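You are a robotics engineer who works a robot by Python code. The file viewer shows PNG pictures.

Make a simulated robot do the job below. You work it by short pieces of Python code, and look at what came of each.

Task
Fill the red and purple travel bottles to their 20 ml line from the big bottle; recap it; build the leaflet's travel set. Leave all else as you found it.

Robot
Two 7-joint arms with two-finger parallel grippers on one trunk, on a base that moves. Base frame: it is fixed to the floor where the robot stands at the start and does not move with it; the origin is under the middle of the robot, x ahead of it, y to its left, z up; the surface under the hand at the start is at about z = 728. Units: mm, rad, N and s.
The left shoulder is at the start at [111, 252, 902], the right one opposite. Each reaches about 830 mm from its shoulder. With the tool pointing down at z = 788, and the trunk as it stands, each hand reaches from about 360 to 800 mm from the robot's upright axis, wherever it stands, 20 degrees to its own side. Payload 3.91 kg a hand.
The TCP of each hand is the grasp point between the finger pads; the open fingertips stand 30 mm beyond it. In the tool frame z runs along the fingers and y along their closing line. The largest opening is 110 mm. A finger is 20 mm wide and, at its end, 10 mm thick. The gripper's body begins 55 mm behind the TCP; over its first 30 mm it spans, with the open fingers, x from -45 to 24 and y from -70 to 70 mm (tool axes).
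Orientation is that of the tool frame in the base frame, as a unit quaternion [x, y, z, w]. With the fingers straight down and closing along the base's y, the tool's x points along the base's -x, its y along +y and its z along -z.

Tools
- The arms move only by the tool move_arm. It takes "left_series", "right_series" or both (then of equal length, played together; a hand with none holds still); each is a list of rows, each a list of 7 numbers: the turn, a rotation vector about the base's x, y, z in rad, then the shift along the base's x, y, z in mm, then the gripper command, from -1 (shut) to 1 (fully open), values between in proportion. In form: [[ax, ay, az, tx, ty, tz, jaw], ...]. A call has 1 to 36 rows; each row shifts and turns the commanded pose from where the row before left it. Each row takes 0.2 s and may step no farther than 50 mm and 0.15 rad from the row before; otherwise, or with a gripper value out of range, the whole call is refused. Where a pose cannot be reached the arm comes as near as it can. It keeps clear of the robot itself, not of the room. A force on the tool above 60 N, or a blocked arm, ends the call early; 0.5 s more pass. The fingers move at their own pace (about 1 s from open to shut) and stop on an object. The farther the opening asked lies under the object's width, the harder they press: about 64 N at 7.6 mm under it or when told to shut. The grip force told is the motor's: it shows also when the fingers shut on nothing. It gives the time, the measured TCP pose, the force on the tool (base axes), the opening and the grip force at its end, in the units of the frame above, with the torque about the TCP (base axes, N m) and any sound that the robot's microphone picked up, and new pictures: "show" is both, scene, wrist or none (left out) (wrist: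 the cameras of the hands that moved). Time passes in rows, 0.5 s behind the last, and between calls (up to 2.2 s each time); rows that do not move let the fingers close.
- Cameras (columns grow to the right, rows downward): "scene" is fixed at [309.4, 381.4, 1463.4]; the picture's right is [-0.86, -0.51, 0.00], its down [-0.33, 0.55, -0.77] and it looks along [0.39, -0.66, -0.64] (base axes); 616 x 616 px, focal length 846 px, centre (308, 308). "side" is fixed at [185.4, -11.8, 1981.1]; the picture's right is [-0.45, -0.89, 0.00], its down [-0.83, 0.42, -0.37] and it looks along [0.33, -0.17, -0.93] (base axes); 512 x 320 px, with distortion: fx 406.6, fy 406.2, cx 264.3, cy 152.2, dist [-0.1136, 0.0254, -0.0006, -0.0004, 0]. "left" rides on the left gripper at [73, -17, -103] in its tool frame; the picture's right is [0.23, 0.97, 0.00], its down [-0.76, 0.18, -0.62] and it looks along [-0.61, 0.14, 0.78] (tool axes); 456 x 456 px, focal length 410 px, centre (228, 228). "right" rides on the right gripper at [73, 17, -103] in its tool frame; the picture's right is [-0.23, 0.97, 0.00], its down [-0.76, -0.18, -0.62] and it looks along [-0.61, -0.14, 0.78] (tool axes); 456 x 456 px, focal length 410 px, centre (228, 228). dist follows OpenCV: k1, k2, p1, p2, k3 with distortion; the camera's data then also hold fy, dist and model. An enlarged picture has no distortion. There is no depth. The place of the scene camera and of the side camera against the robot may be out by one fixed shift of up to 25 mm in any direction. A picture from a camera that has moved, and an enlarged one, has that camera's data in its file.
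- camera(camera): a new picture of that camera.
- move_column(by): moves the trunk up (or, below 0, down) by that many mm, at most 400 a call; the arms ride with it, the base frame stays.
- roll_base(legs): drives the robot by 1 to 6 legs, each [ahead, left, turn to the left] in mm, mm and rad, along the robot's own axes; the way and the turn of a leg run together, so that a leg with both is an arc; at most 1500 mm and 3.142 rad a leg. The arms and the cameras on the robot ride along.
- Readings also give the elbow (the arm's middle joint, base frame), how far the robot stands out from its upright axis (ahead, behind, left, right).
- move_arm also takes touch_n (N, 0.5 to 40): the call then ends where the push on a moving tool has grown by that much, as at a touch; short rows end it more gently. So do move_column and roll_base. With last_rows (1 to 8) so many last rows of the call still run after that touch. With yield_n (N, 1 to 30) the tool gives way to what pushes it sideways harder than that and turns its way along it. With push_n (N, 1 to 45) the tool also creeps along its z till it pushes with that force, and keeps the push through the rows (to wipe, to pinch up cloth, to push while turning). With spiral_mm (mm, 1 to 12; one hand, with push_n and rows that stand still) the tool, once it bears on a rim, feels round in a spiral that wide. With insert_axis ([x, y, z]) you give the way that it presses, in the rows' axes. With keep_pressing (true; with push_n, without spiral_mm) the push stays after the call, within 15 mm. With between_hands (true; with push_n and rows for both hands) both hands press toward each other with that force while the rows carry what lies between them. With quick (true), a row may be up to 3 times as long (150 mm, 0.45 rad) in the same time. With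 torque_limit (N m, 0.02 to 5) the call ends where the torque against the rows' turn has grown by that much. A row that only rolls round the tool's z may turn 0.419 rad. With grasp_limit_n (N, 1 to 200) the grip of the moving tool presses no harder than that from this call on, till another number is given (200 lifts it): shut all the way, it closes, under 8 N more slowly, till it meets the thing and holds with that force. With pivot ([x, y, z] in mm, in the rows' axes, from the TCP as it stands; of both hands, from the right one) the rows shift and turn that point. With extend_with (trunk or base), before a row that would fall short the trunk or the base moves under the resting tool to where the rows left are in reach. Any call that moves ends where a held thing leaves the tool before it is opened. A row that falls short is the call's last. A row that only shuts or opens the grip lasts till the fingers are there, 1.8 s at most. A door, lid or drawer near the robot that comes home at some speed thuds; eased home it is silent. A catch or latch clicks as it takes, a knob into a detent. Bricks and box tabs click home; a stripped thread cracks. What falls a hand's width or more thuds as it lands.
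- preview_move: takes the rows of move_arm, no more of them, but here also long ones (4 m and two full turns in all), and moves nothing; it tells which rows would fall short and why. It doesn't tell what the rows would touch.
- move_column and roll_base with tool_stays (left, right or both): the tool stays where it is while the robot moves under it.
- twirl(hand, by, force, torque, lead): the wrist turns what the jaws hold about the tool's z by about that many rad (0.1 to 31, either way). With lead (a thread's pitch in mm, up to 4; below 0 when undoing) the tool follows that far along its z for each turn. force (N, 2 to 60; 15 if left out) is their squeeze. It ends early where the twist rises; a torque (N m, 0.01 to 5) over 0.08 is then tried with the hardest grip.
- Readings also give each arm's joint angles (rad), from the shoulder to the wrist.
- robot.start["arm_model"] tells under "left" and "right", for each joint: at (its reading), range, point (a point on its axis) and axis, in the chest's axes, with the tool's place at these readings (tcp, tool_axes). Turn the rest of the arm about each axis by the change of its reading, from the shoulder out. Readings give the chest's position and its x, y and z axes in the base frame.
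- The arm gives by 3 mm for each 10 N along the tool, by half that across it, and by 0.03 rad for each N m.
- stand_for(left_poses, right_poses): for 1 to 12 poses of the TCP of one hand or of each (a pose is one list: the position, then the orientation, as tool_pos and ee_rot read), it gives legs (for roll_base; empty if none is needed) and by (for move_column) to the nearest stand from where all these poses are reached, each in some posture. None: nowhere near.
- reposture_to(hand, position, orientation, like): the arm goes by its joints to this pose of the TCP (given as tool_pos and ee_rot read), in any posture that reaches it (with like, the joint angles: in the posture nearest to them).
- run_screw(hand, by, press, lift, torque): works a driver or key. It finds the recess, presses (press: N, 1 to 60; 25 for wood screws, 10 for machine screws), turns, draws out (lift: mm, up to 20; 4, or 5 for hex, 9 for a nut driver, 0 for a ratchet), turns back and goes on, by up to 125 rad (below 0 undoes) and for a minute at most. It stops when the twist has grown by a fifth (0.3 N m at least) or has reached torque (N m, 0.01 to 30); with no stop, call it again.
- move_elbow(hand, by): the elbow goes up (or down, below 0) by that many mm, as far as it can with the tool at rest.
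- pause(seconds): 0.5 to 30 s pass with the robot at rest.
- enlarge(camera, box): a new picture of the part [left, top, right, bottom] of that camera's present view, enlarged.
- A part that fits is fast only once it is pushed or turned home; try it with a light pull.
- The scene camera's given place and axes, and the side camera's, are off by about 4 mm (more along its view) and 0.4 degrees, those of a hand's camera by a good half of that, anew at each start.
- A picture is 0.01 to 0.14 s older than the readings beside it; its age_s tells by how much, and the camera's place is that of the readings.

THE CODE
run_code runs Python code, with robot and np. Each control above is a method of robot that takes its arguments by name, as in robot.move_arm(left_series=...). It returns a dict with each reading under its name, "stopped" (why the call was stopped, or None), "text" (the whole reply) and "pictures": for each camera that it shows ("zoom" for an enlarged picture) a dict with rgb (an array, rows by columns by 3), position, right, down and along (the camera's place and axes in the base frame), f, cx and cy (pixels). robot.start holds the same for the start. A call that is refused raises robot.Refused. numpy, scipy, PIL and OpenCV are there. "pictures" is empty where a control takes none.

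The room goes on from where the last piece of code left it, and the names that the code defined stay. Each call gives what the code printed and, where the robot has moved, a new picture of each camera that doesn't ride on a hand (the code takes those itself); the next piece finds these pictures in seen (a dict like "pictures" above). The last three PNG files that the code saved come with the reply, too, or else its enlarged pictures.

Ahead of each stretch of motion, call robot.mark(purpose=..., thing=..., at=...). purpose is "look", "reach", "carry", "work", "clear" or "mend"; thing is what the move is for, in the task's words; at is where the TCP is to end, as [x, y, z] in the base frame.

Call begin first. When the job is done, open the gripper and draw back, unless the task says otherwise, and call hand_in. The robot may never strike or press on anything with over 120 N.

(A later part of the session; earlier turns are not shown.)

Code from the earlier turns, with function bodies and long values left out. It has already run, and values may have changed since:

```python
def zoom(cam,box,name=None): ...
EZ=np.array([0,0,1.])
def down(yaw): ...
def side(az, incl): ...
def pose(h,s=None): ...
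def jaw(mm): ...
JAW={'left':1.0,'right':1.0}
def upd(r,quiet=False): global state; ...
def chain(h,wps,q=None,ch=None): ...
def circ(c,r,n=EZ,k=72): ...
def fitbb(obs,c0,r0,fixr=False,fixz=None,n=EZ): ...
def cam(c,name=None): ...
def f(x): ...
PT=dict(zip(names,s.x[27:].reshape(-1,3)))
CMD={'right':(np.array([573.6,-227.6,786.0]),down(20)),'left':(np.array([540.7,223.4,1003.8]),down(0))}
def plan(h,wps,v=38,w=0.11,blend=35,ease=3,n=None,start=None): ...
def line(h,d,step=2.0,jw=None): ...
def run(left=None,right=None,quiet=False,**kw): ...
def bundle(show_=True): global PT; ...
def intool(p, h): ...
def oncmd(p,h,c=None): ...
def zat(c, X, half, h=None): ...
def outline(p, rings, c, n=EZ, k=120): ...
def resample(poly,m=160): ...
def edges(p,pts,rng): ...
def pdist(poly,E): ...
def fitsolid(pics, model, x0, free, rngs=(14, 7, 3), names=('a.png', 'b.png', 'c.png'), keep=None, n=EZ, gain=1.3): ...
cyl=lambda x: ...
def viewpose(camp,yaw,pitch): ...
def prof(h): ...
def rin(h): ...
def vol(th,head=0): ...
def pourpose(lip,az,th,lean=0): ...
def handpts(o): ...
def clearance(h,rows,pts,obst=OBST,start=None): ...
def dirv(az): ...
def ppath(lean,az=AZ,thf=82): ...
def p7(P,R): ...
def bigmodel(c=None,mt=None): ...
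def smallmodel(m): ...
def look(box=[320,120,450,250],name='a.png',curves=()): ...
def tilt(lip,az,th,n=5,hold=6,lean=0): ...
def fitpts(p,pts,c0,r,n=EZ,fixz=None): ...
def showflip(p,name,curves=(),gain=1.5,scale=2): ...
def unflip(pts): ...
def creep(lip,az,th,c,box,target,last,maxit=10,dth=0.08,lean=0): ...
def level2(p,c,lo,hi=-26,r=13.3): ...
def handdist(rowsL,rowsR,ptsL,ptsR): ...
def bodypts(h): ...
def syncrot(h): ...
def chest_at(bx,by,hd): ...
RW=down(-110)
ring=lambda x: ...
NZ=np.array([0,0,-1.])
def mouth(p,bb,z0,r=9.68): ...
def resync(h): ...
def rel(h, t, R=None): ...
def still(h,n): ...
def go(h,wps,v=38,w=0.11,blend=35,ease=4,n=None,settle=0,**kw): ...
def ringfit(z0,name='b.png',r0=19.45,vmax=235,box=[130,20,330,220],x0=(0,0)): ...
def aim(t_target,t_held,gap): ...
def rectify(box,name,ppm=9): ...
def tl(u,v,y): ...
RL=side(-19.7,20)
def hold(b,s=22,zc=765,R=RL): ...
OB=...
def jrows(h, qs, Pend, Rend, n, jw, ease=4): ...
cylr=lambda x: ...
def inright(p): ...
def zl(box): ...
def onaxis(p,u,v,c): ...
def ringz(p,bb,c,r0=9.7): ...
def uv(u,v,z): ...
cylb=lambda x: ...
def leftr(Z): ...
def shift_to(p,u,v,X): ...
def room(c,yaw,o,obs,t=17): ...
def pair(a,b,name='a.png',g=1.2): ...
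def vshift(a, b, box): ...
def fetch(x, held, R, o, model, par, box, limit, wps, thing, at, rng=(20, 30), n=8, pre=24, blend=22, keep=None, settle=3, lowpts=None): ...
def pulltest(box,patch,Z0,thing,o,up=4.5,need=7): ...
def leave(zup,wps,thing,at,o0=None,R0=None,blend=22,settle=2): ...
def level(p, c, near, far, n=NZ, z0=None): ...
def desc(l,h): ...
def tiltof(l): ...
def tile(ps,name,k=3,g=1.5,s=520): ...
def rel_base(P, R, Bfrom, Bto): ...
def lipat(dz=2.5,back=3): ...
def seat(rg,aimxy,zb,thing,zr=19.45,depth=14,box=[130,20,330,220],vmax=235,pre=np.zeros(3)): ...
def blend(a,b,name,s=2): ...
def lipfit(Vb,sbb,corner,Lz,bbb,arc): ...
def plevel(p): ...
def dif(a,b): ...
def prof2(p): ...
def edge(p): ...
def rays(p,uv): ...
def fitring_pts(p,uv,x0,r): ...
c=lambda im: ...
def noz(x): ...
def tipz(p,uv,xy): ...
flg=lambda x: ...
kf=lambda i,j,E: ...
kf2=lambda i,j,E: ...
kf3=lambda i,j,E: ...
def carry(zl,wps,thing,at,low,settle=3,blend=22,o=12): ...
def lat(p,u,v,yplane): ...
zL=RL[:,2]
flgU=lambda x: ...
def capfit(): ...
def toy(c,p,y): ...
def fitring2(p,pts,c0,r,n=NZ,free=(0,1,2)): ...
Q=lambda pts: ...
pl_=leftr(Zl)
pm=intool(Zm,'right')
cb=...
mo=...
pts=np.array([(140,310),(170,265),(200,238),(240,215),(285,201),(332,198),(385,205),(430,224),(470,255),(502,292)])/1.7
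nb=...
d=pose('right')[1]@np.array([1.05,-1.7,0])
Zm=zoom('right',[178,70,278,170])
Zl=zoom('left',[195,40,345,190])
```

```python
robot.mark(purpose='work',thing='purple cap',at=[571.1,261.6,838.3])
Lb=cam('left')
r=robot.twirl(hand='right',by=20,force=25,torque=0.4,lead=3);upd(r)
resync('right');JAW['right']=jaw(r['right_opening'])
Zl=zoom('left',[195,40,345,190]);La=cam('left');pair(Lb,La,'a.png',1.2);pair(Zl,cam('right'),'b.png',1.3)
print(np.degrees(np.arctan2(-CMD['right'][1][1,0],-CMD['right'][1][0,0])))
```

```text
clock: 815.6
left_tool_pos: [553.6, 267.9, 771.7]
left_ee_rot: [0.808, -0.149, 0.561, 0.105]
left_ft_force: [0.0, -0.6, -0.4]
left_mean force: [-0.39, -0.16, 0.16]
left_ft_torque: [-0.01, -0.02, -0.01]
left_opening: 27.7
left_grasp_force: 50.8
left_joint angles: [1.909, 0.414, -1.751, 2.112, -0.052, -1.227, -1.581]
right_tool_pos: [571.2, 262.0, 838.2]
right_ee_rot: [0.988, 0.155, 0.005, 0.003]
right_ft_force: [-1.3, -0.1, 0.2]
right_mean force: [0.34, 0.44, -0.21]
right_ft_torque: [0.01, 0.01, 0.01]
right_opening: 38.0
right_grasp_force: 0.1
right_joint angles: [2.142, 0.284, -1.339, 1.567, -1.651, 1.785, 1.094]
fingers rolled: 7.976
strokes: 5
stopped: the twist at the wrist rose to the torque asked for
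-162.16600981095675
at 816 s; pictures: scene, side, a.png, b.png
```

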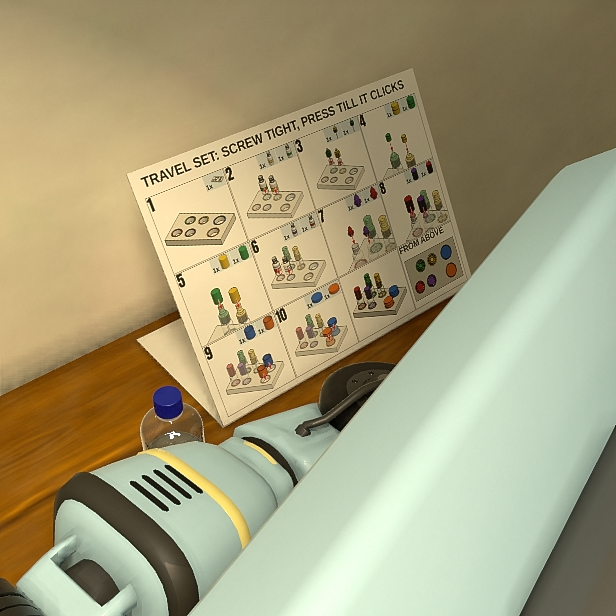

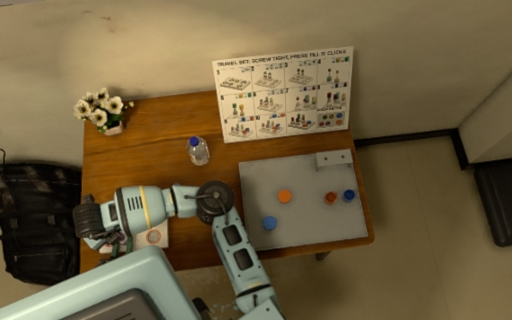

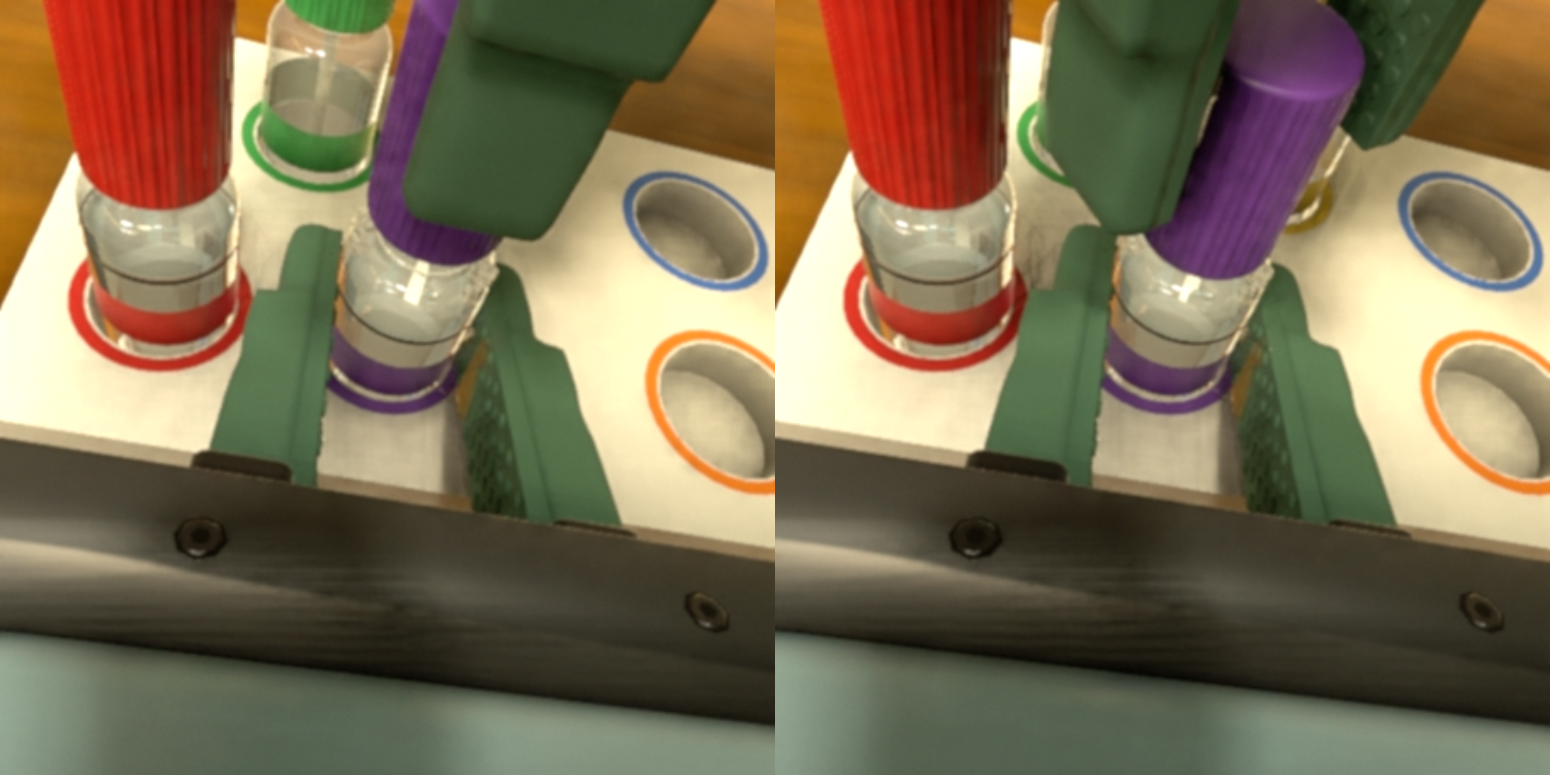

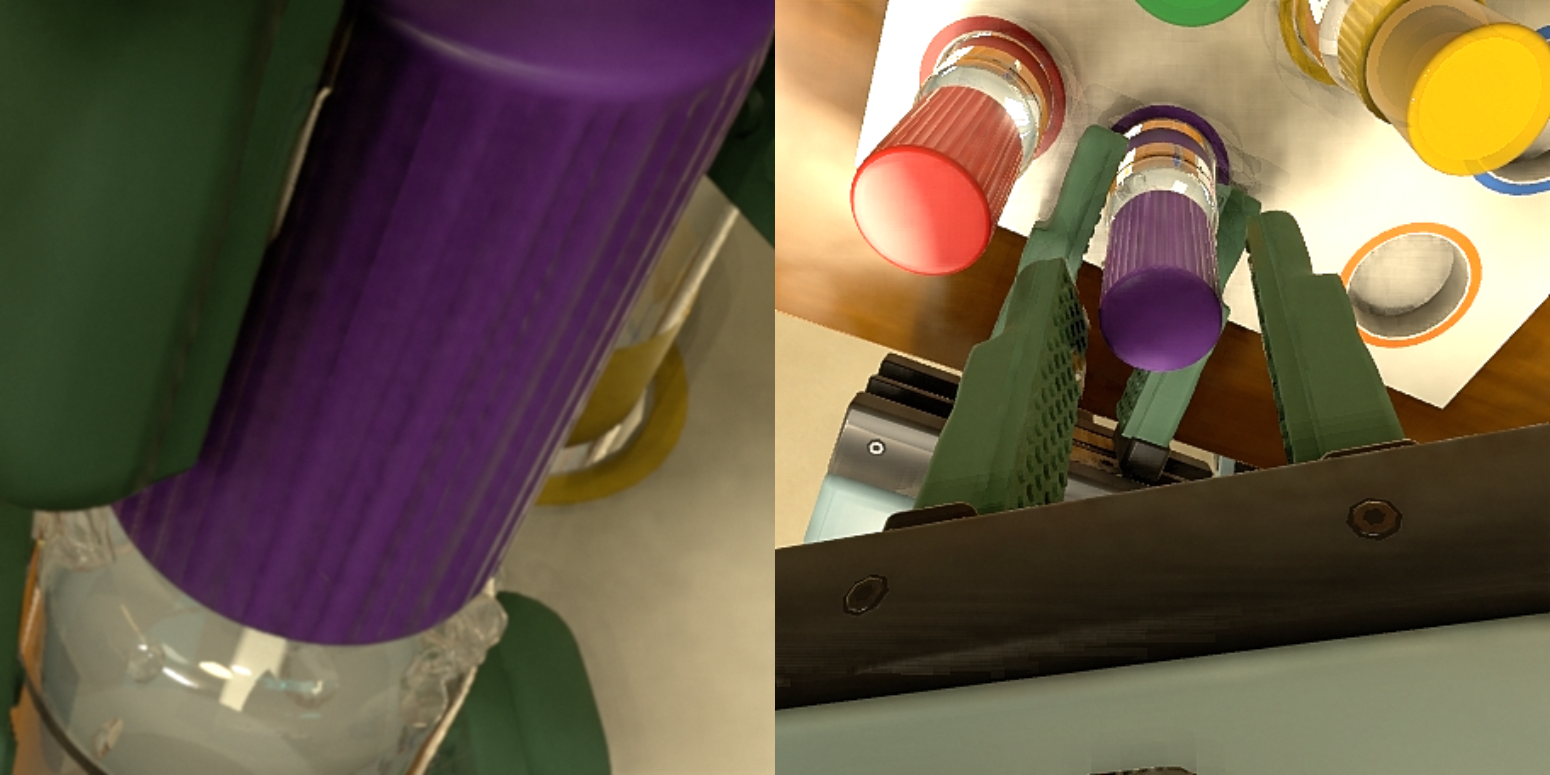

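```python
OB['p']=(np.array([571.5,262.,825.]),13)
HP_=CMD['left'][0].copy()
hv=np.r_[PT['bjar'][:2],813];P0_=CMD['right'][0]
rr=plan('right',[([P0_[0],P0_[1],872],CMD['right'][1],38),([548,190,878],down(-150),44),([400,-370,842],RW,52),(hv+[0,0,10],RW,52),(hv,RW,52)],v=44,blend=20,ease=4)
rl=[[0]*6+[jaw(37)]]*2+plan('left',[(HP_-45*zL,RL,37),(HP_-95*zL+[0,0,6],side(-28,12),60)],v=11,blend=15,ease=3)
n=max(len(rr),len(rl))+2
rr+=[[0]*6+[rr[-1][6]]]*(n-len(rr));rl+=[[0]*6+[rl[-1][6]]]*(n-len(rl));print(n)
clearance('right',rr,handpts(52),{k:OB[k] for k in('g','y','r','p','b1','b2','ojar','bjar','rack0','rack2')})
clearance('left',rl,handpts(37),{'r':(np.array([591.,307.,826.]),14.7),'p':(np.array([571.5,262.,826.]),14.7)})
print([round(55*(1+r_[6])) for r_ in rl])
print(handdist(rl,rr,np.vstack([handpts(39),bodypts('left')]),np.vstack([handpts(38),bodypts('right')])))
pv=robot.preview_move(left_series=rl,right_series=rr)['text'];print(pv)
chain('right',[([548,190,878],down(-150)),(hv,RW),(hv-[0,0,32],RW)])
```

```text
24
{'g': (39.6, 0), 'y': (13.5, 0), 'r': (9.4, 0), 'p': (14.7, 0), 'b1': (55.5, 9), 'b2': (86.1, 6), 'ojar': (39.2, 21), 'bjar': (21.9, 23), 'rack0': (66.7, 17), 'rack2': (59.4, 21)} zmin 783.0
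{'r': (2.8, 0), 'p': (2.6, 2)} zmin 745.3
[37, 37, 1, 6, 13, 22, 31, 38, 43, 48, 53, 57, 59, 60, 60, 60, 60, 60, 60, 60, 60, 60, 60, 60]
[10, 19, 34, 35, 62, 86, 118, 151, 184, 223, 265, 309, 348, 381, 416, 451, 486, 522, 553, 574, 582, 582, 582, 582]
every row is in reach
[548 190 878] [2.18, 0.49, -1.26, 1.79, -1.54, 1.86, 0.91] 0.0 0.0 elbow [479.2 -97.5 979.2]
[ 383. -415.  813.] [2.01, 2.02, -1.41, 1.71, -1.49, 1.54, -1.39] 0.0 0.0 elbow [  85.6 -334.4 1010.1]
[ 383. -415.  781.] [2.01, 2.02, -1.5, 1.71, -1.5, 1.44, -1.39] 0.0 0.0 elbow [  87.6 -335.1 1007.6]
at 816 s; pictures: scene, side
```

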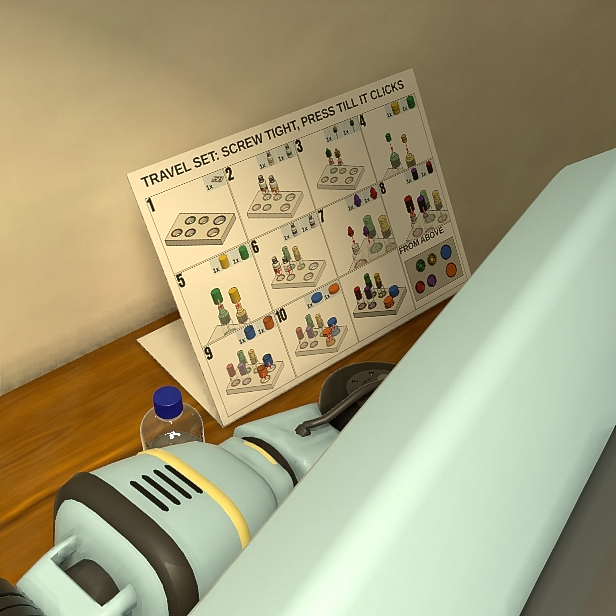

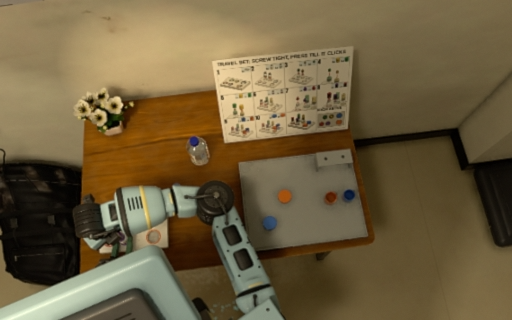

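```python
JAW['left']=jaw(37)
rl=[[0]*6+[jaw(37)]]*2+plan('left',[(HP_-45*zL,RL,37),(HP_-95*zL+[0,0,6],side(-28,12),50)],v=11,blend=15,ease=3)
rl+=[[0]*6+[rl[-1][6]]]*(n-len(rl));print([round(55*(1+r_[6])) for r_ in rl],[round(55*(1+r_[6])) for r_ in rr])
assert min(r_[6] for r_ in rl)>=jaw(36.5) and len(rl)==len(rr)
robot.mark(purpose='reach',thing='blue jar',at=[383.3,-415.3,783])
r=run(left=rl,right=rr)
Zc=zoom('right',[148,70,308,230]);pl=cam('left');pair(Zc,pl,'a.png',1.3)
x=fitsolid([intool(Zc,'right')],cyl,[0.3,-0.4,49,18.7,29.5],[0,1,2,4],rngs=(30,14,7,4,3),n=NZ,names=['b.png'])
```

```text
[37, 37, 37, 37, 37, 37, 37, 38, 41, 43, 46, 48, 50, 50, 50, 50, 50, 50, 50, 50, 50, 50, 50, 50] [38, 38, 39, 42, 44, 45, 45, 46, 46, 47, 48, 48, 49, 49, 50, 51, 51, 52, 52, 52, 52, 52, 52, 52]
  ! left_mean force: [-0.08, 0.13, 0.19]
  ! right_mean force: [0.24, -0.16, -0.18]
t=820.5 left pos [469.3 299.1 809.1] cmd [468.7 300.3 807.2] rot err deg [0.26, 0.34, -0.91] F [-0.1, -0.1, -0.4] T [0.03, 0.02, 0.01] open 50.3 grip 0.1 q [1.9, 0.62, -1.82, 2.45, -0.29, -1.23, -1.58]
t=820.5 right pos [ 383.2 -416.7  812.4] cmd [ 383.3 -415.3  813. ] rot err deg [-0.19, -0.13, -0.2] F [1.0, -0.5, 1.0] T [-0.01, -0.02, -0.02] open 51.4 grip 0.0 q [2.13, 2.02, -1.46, 1.71, -1.53, 1.6, -1.38]
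fit [-2.33, -1.84, 54.44, 18.7, 29.46] inliers 0.72
at 821 s; pictures: scene, side, a.png, b.png
```

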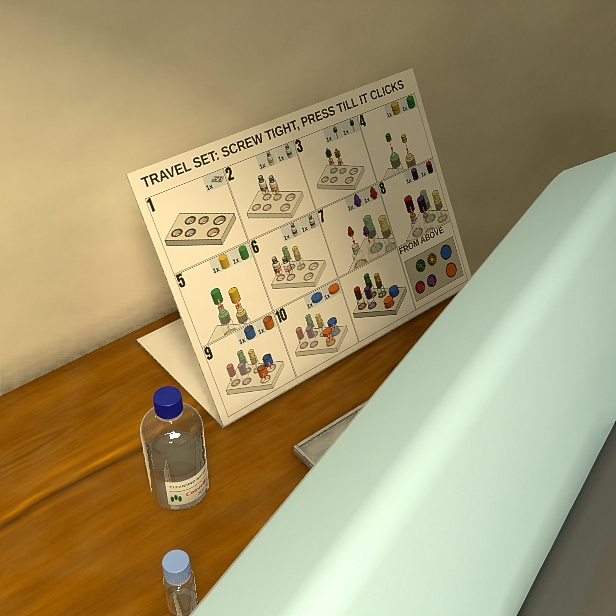

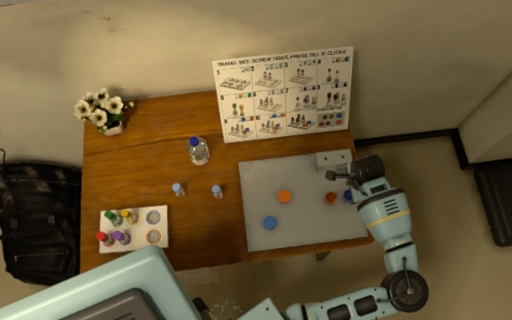

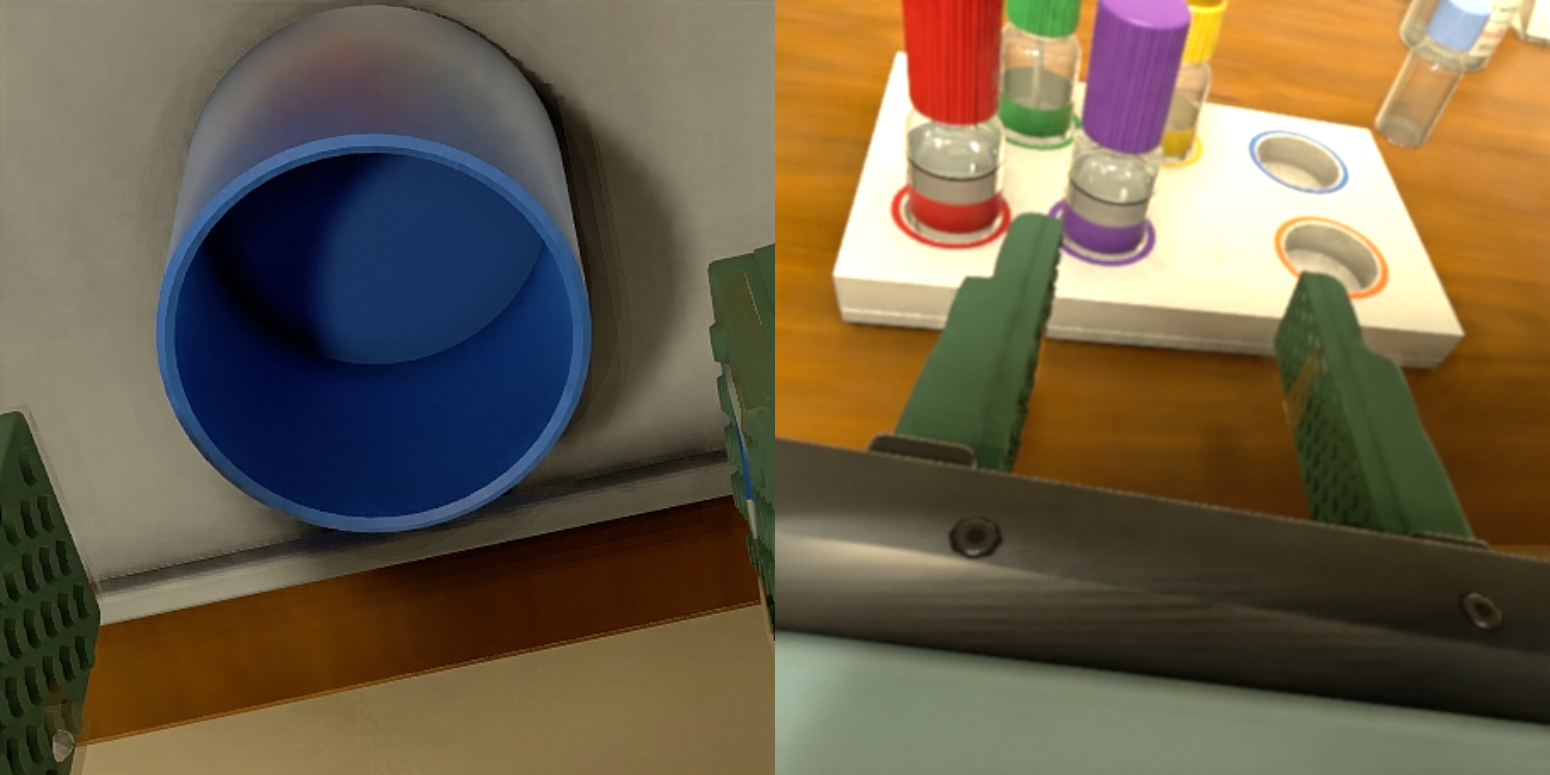

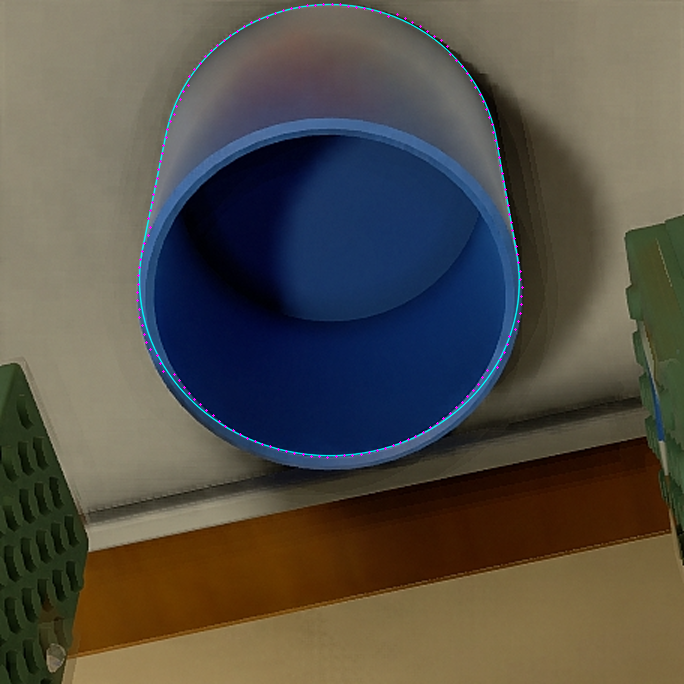

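```python
pj=intool(Zc,'right')
for rj in(17.6,18.0,18.4,18.7):
    o=fitbb([(pj,np.array([157,591,133,532])/1.7)],[0,0,50],rj,fixr=True,n=NZ)
    x=fitsolid([pj],cyl,[*o[0][:3],rj,31],[0,1,2,4],rngs=(3,2),n=NZ,names=['b.png']);print(rj,o[0],'bottom',x[2]+x[4])
```

```text
fit [1.99, -0.72, 42.74, 17.6, 30.52] inliers 0.97
17.6 [1.98, -0.68, 43.47, 17.6] bottom 73.26432041568128
fit [0.37, -1.13, 46.08, 18.0, 31.21] inliers 0.96
18.0 [0.35, -1.09, 46.81, 18.0] bottom 77.28653481795436
fit [-1.26, -1.54, 49.42, 18.4, 31.84] inliers 0.97
18.4 [-1.28, -1.5, 50.15, 18.4] bottom 81.26551301337238
fit [-2.52, -1.86, 51.99, 18.7, 32.34] inliers 0.98
18.7 [-2.5, -1.8, 52.66, 18.7] bottom 84.33278141189243
at 821 s; pictures: b.png
```

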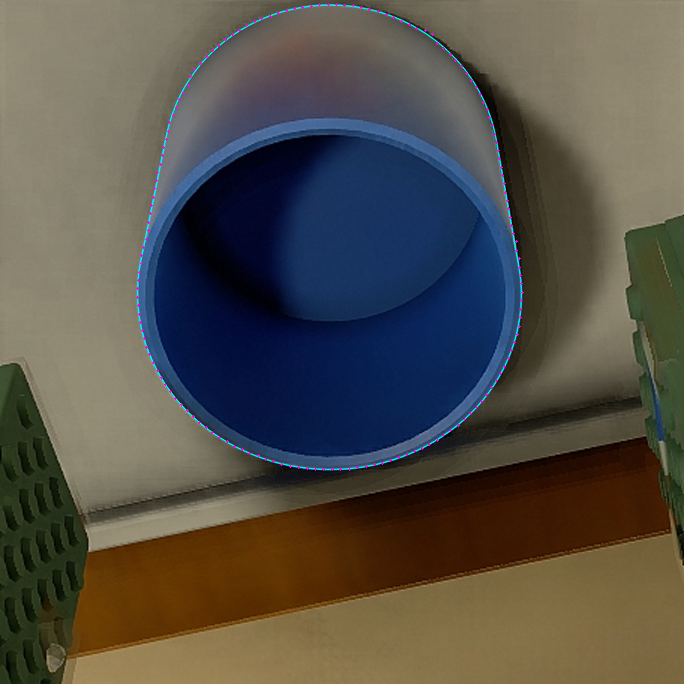

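```python
RJ=18.1
xo=fitsolid([pj],cyl,[0,-1.2,47,RJ,31.4],[0,1,2,4],rngs=(3,2),n=NZ,names=['b.png'])
xi=fitsolid([pj],ring,[*xo[:3],16.8],[0,1,3],rngs=(4,3,2),n=NZ,names=['a.png']);RI=xi[3]
heldJ=np.array([0.3,-0.4,19.0]);BJ=[128,65,328,265]
lowJ=circ((0,0,52),RJ,EZ,16)
OB.pop('bjar',None)
BLUE=np.array([597.8,157.4]);ORNG=np.array([541.4,178.6])
x2=fetch(np.r_[xi[:2],xo[2]],heldJ,RW,50,ring,[RI],BJ,30,[835,([470,-160,860],RW,None),([560,70,866],RW,None),([*BLUE,850],RW,None),([*BLUE,816],RW,None)],'blue jar',[*BLUE,783],rng=(32,38),pre=22,lowpts=lowJ)
Zh=zoom('right',[130,20,330,220]);pair(Zh,cam('left'),'a.png',1.2)
```

```text
fit [-0.06, -1.23, 46.92, 18.1, 31.42] inliers 0.97
fit [0.25, -1.14, 46.92, 16.52] inliers 1.0
t=822.4 right pos [ 381.4 -415.4  785.6] cmd [ 382.7 -415.2  785.1] rot err deg [-0.12, -0.23, 0.05] F [0.4, 0.3, -0.4] T [0.01, 0.02, 0.0] open 50.5 grip 0.1 q [2.11, 2.02, -1.53, 1.72, -1.54, 1.51, -1.39]
fit [1.91, 1.06, 14.19, 16.52] inliers 0.63
not gripped
at 822 s; pictures: scene, side, b.png, a.png
```

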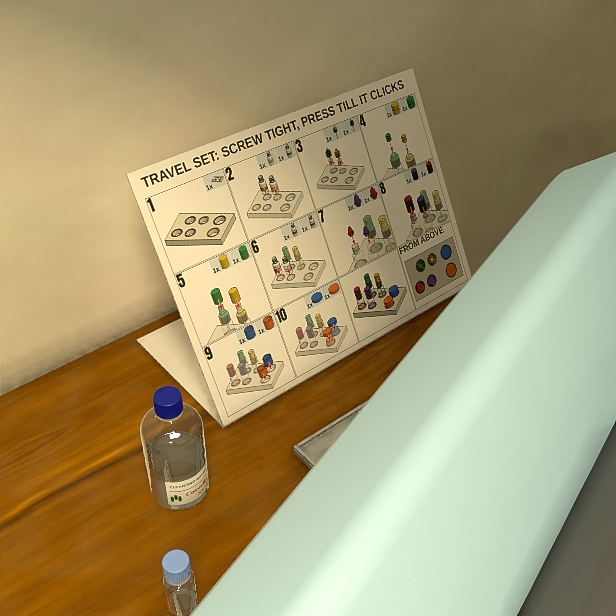

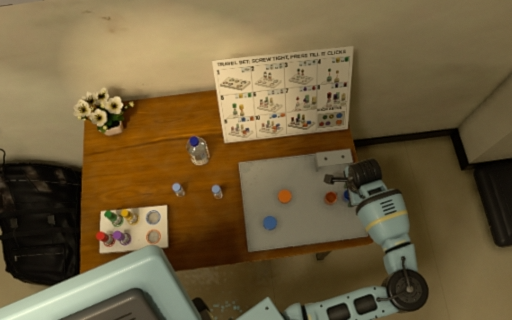

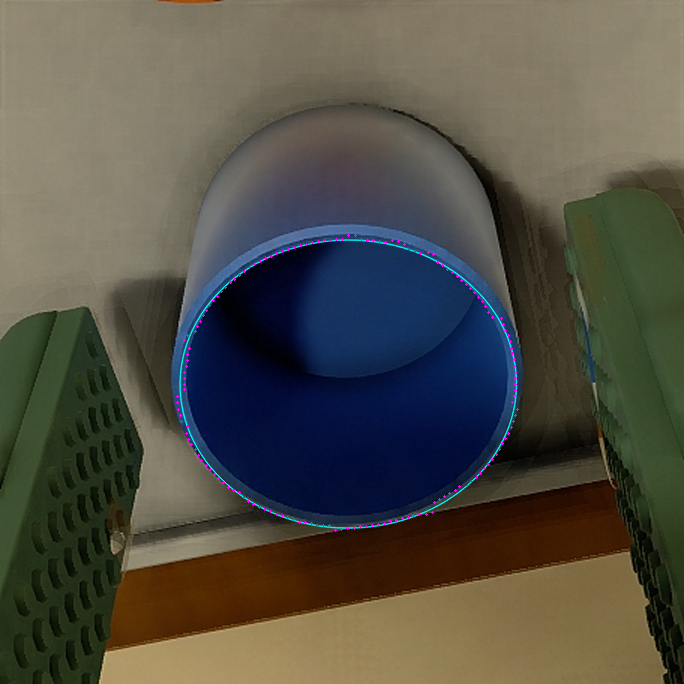

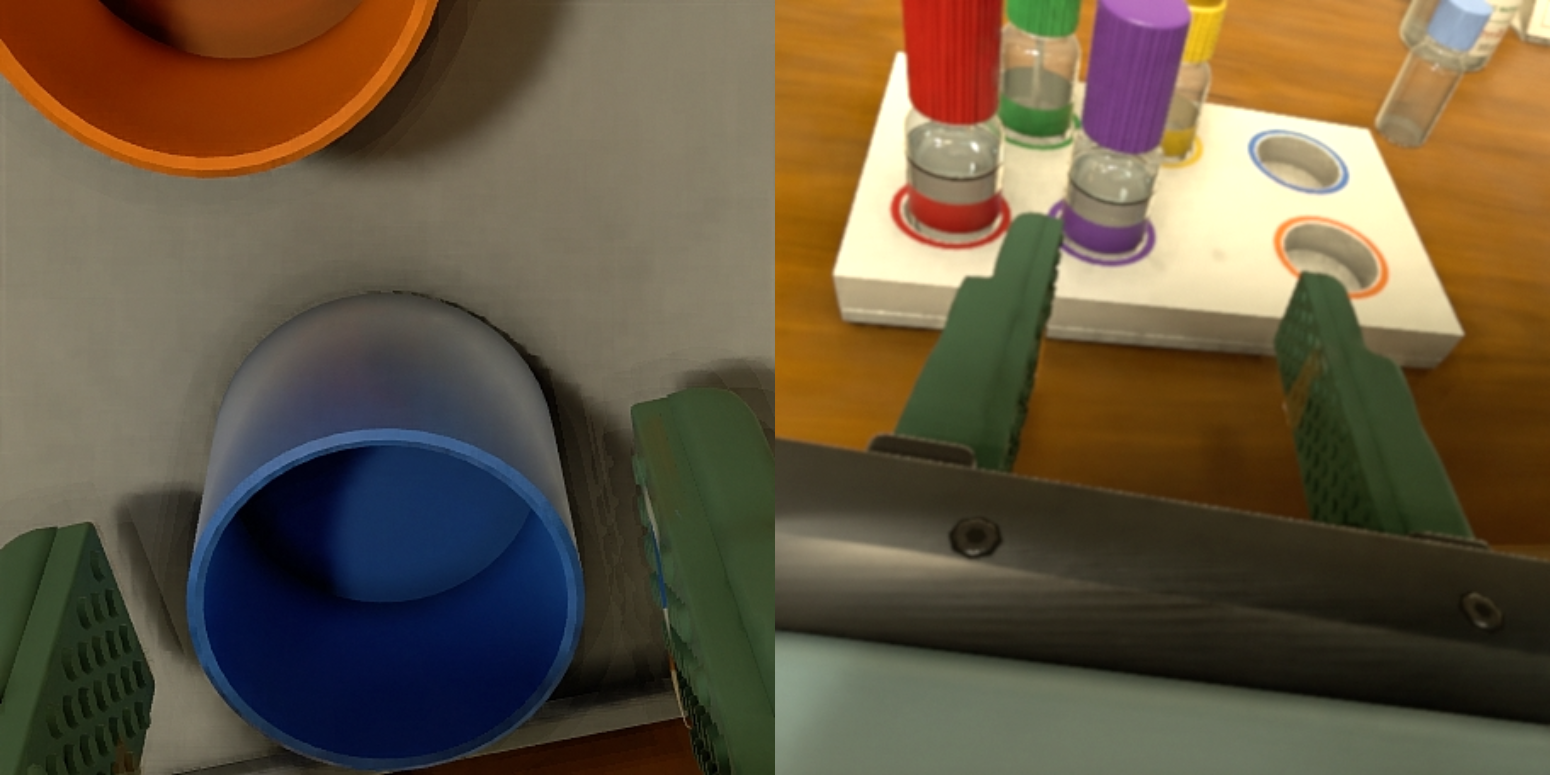

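```python
Zc=zoom('right',BJ);pj=intool(Zc,'right')
o=fitbb([(pj,np.array([172,523,224,530])/1.5)],[0,0,19],RJ,fixr=True,n=NZ);print(o)
x2=fitsolid([pj],cyl,[*o[0][:3],RJ,31.4],[0,1,2],rngs=(3,2),n=NZ,names=['b.png'])
assert np.linalg.norm(x2[:3]-heldJ)<3
d=pose('right')[1]@((x2[:3]-heldJ)*[.7,.7,.5])
r=run(right=[[0,0,0]+[float(v) for v in d]+[jaw(46)],[0]*6+[-1]],grasp_limit_n=30)
assert 32<r['right_opening']<38
r=carry(835,[([470,-160,860],RW,None),([560,70,866],RW,None),([*BLUE,850],RW,None),([*BLUE,816],RW,None)],'blue jar',[*BLUE,783],lowJ,o=36)
Zh=zoom('right',[130,20,330,220]);pair(Zh,cam('left'),'a.png',1.2)
```

```text
([-0.77, 0.38, 19.76, 18.1], [-0.12, 0.12, 0.12, -0.14, -0.0])
fit [-0.95, 0.28, 19.82, 18.1, 31.4] inliers 0.91
t=823.8 right pos [ 382.6 -416.4  785. ] cmd [ 382.8 -416.2  784.7] rot err deg [-0.12, -0.23, 0.21] F [0.7, -0.6, 0.1] T [-0.01, -0.01, -0.01] open 34.8 grip 30.2 q [2.11, 2.02, -1.53, 1.72, -1.54, 1.51, -1.39]
{'g': (81.4, 19), 'y': (31.4, 19), 'b1': (34.8, 13), 'b2': (48.9, 16), 'big': (123.9, 13), 'bigcap': (121.7, 13), 'r': (111.4, 21), 'p': (70.2, 24), 'ojar': (20.8, 2), 'rack0': (73.1, 4), 'rack1': (67.3, 0), 'rack2': (62.9, 0), 'rack3': (60.9, 0), 'rack4': (61.0, 0), 'rack5': (62.5, 0)} zmin 736.8
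  ! right_mean force: [0.21, 0.26, 0.24]
t=828.9 right pos [599.2 158.4 816.4] cmd [597.8 157.4 816. ] rot err deg [-0.12, -0.23, 0.21] F [1.0, 0.2, -0.3] T [0.04, -0.03, 0.01] open 34.8 grip 31.1 q [2.15, 0.56, -1.41, 1.68, -1.61, 1.71, 0.02]
at 829 s; pictures: scene, side, b.png, a.png
```

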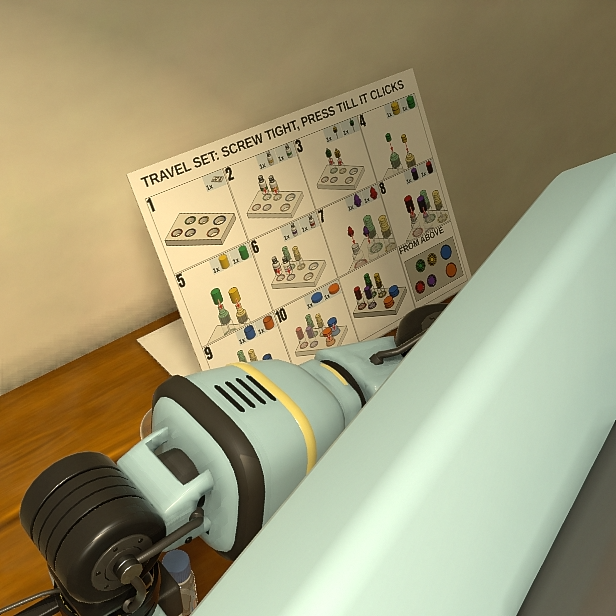

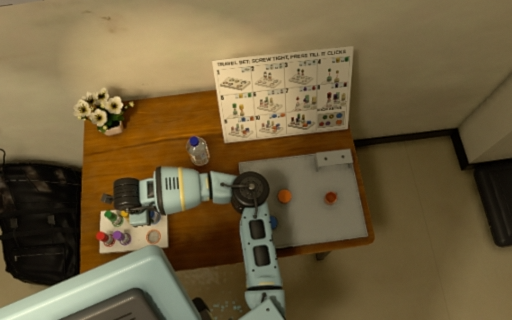

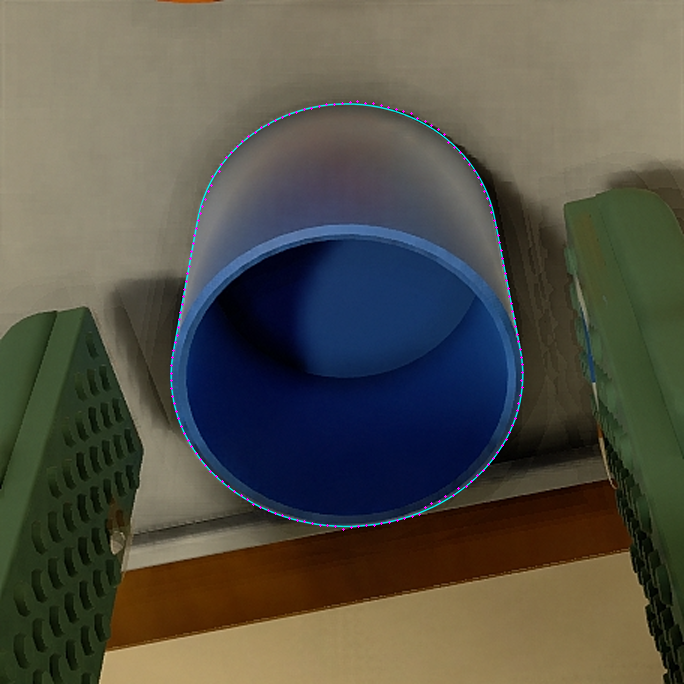

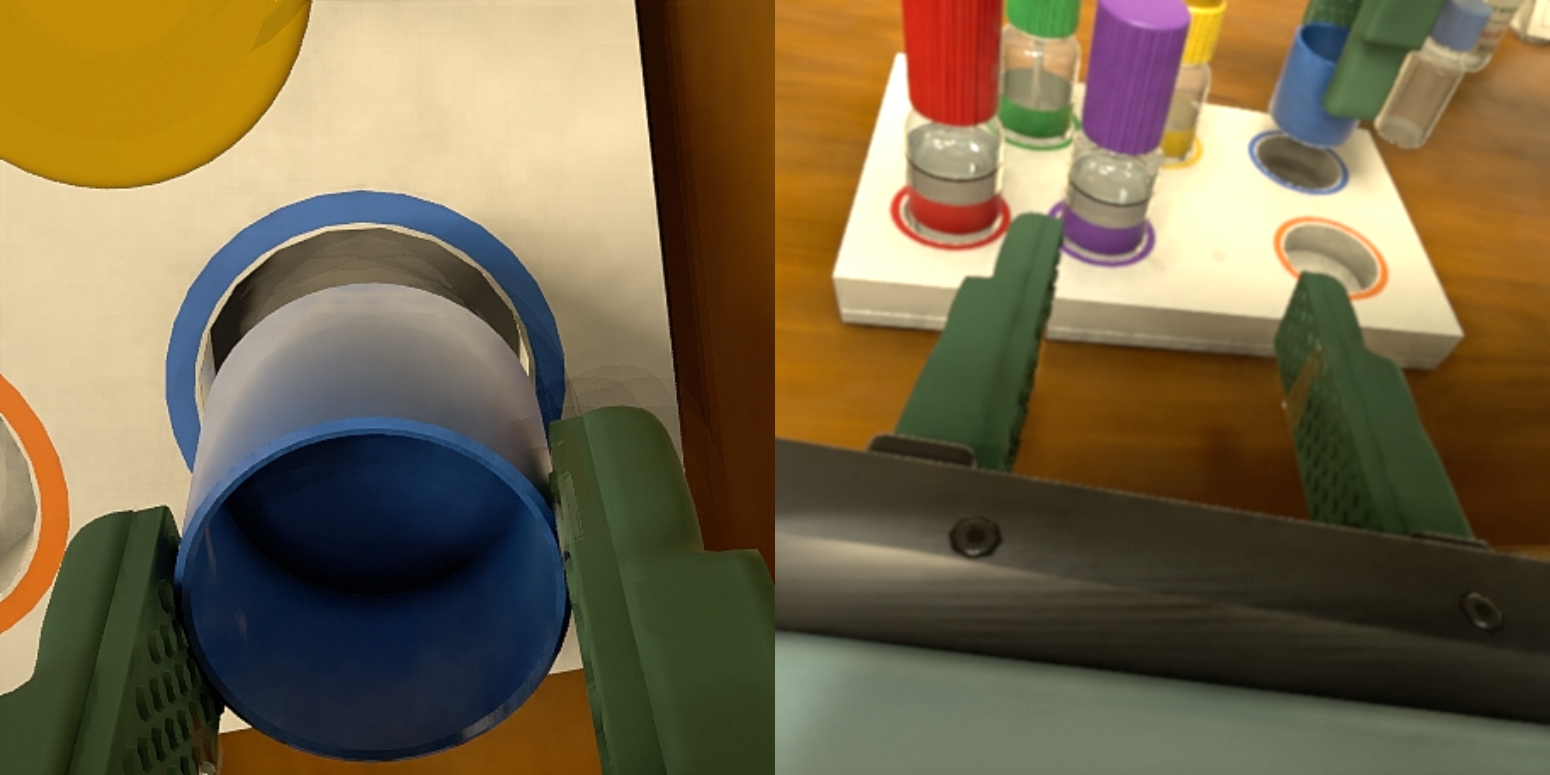

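```python
pj=intool(Zh,'right')
xj=fitsolid([pj],cyl,[0.2,-0.4,19.5,RJ,31.4],[0,1,2],rngs=(4,3,2),keep=lambda i,j,E:(E[:,1]<290)|(E[:,1]>405),n=NZ,names=['a.png'])
c=fitring2(pj,np.array([(166,385),(175,325),(215,255),(285,205),(365,190),(450,208),(520,262),(557,330),(564,375),(180,450)])/1.7,[0,0,69],22.9);print(c)
rg=fitsolid([pj],ring,[*c[0],22.9],[0,1,2],rngs=(5,3),keep=lambda i,j,E:E[:,1]<235,n=NZ,names=['b.png'])[:3]
```

```text
fit [0.13, -0.69, 20.16, 18.1, 31.4] inliers 0.97
(array([-1. , -2. , 69.2]), 0.7)
fit [-0.92, -1.92, 68.68, 22.9] inliers 1.0
at 829 s; pictures: a.png, b.png
```

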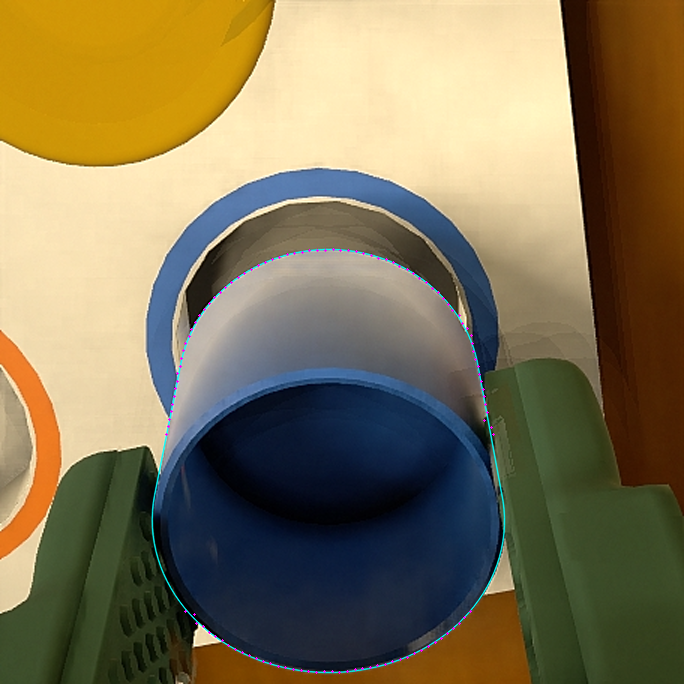

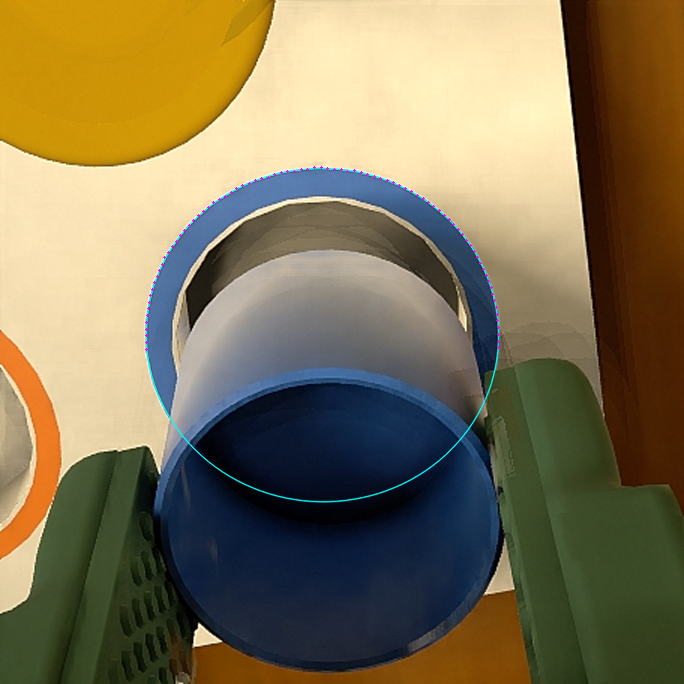

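```python
pre=pose('right')[1]@np.r_[(rg[:2]-xj[:2])*0.8,0]
rf=seat(rg,xj[:2],xj[2]+31.4,'blue jar',zr=22.9,depth=14,vmax=255,pre=pre)
Zh=zoom('right',[130,20,330,220]);pair(Zh,zoom('left',[250,10,390,150]),'a.png',1.2)
```

```text
t=830.2 right pos [594.6 155.6 801.4] cmd [596.6 156.9 802.4] rot err deg [-0.12, -0.23, 0.21] F [0.0, -0.5, -0.4] T [-0.02, 0.03, 0.0] open 34.8 grip 31.0 q [2.13, 0.58, -1.42, 1.7, -1.63, 1.69, 0.03]
fit [-0.98, -0.22, 51.7, 22.9] inliers 0.59
  ! stopped in row 5 (right hand): the force on the tool changed by as much as was asked; the commanded pose now lies on the row's line, as far along as the tool got
t=831.8 right pos [595.1 155.  799. ] cmd [596.7 156.  799. ] rot err deg [-0.12, -0.23, 0.05] F [-0.5, 0.0, 0.4] T [-0.02, 0.02, 0.01] open 34.8 grip 30.7 q [2.12, 0.58, -1.42, 1.7, -1.64, 1.68, 0.03]
fit [-4.9, -0.99, 50.81, 22.9] inliers 0.59
at 832 s; pictures: scene, side, b.png, a.png
```

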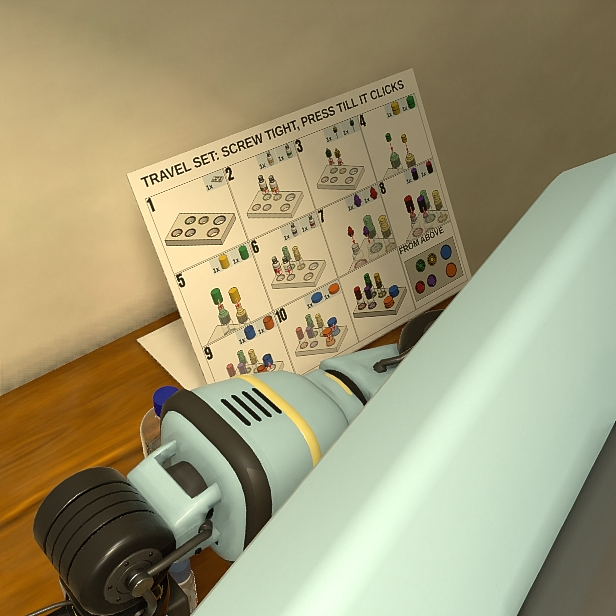

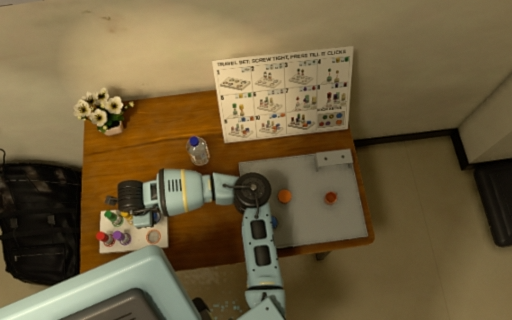

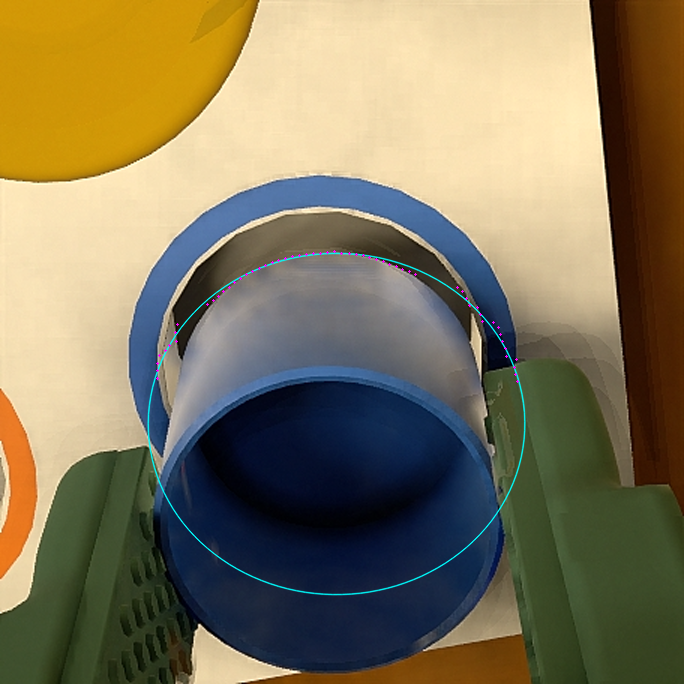

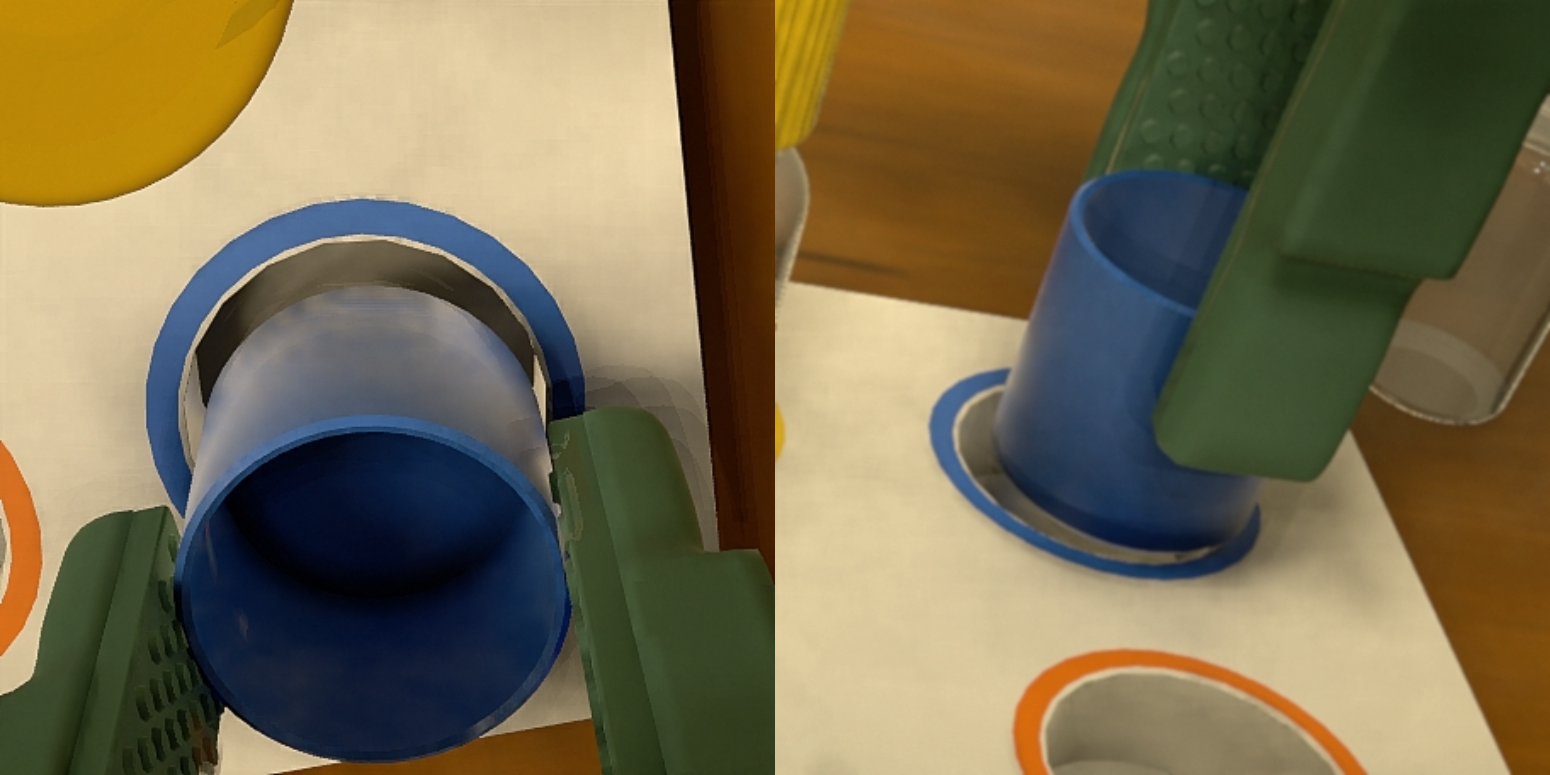

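```python
pj=intool(Zh,'right')
c=fitring2(pj,np.array([(146,400),(157,335),(200,262),(275,213),(365,198),(455,215),(530,272),(572,340),(584,395),(160,470)])/1.7,[3,0,52],22.9);print(c)
rg=fitsolid([pj],ring,[*c[0],22.9],[0,1,2],rngs=(5,3),keep=lambda i,j,E:E[:,1]<235,n=NZ,names=['b.png'])[:3]
xj=fitsolid([pj],cyl,[0.2,-0.4,19.5,RJ,31.4],[0,1,2],rngs=(4,3,2),keep=lambda i,j,E:(E[:,1]<290)|(E[:,1]>405),n=NZ,names=['a.png'])
```

```text
(array([ 3.5, -0.9, 52.4]), 1.2)
fit [3.62, -0.66, 51.22, 22.9] inliers 1.0
fit [-0.34, -0.78, 20.61, 18.1, 31.4] inliers 0.98
at 832 s; pictures: b.png, a.png
```

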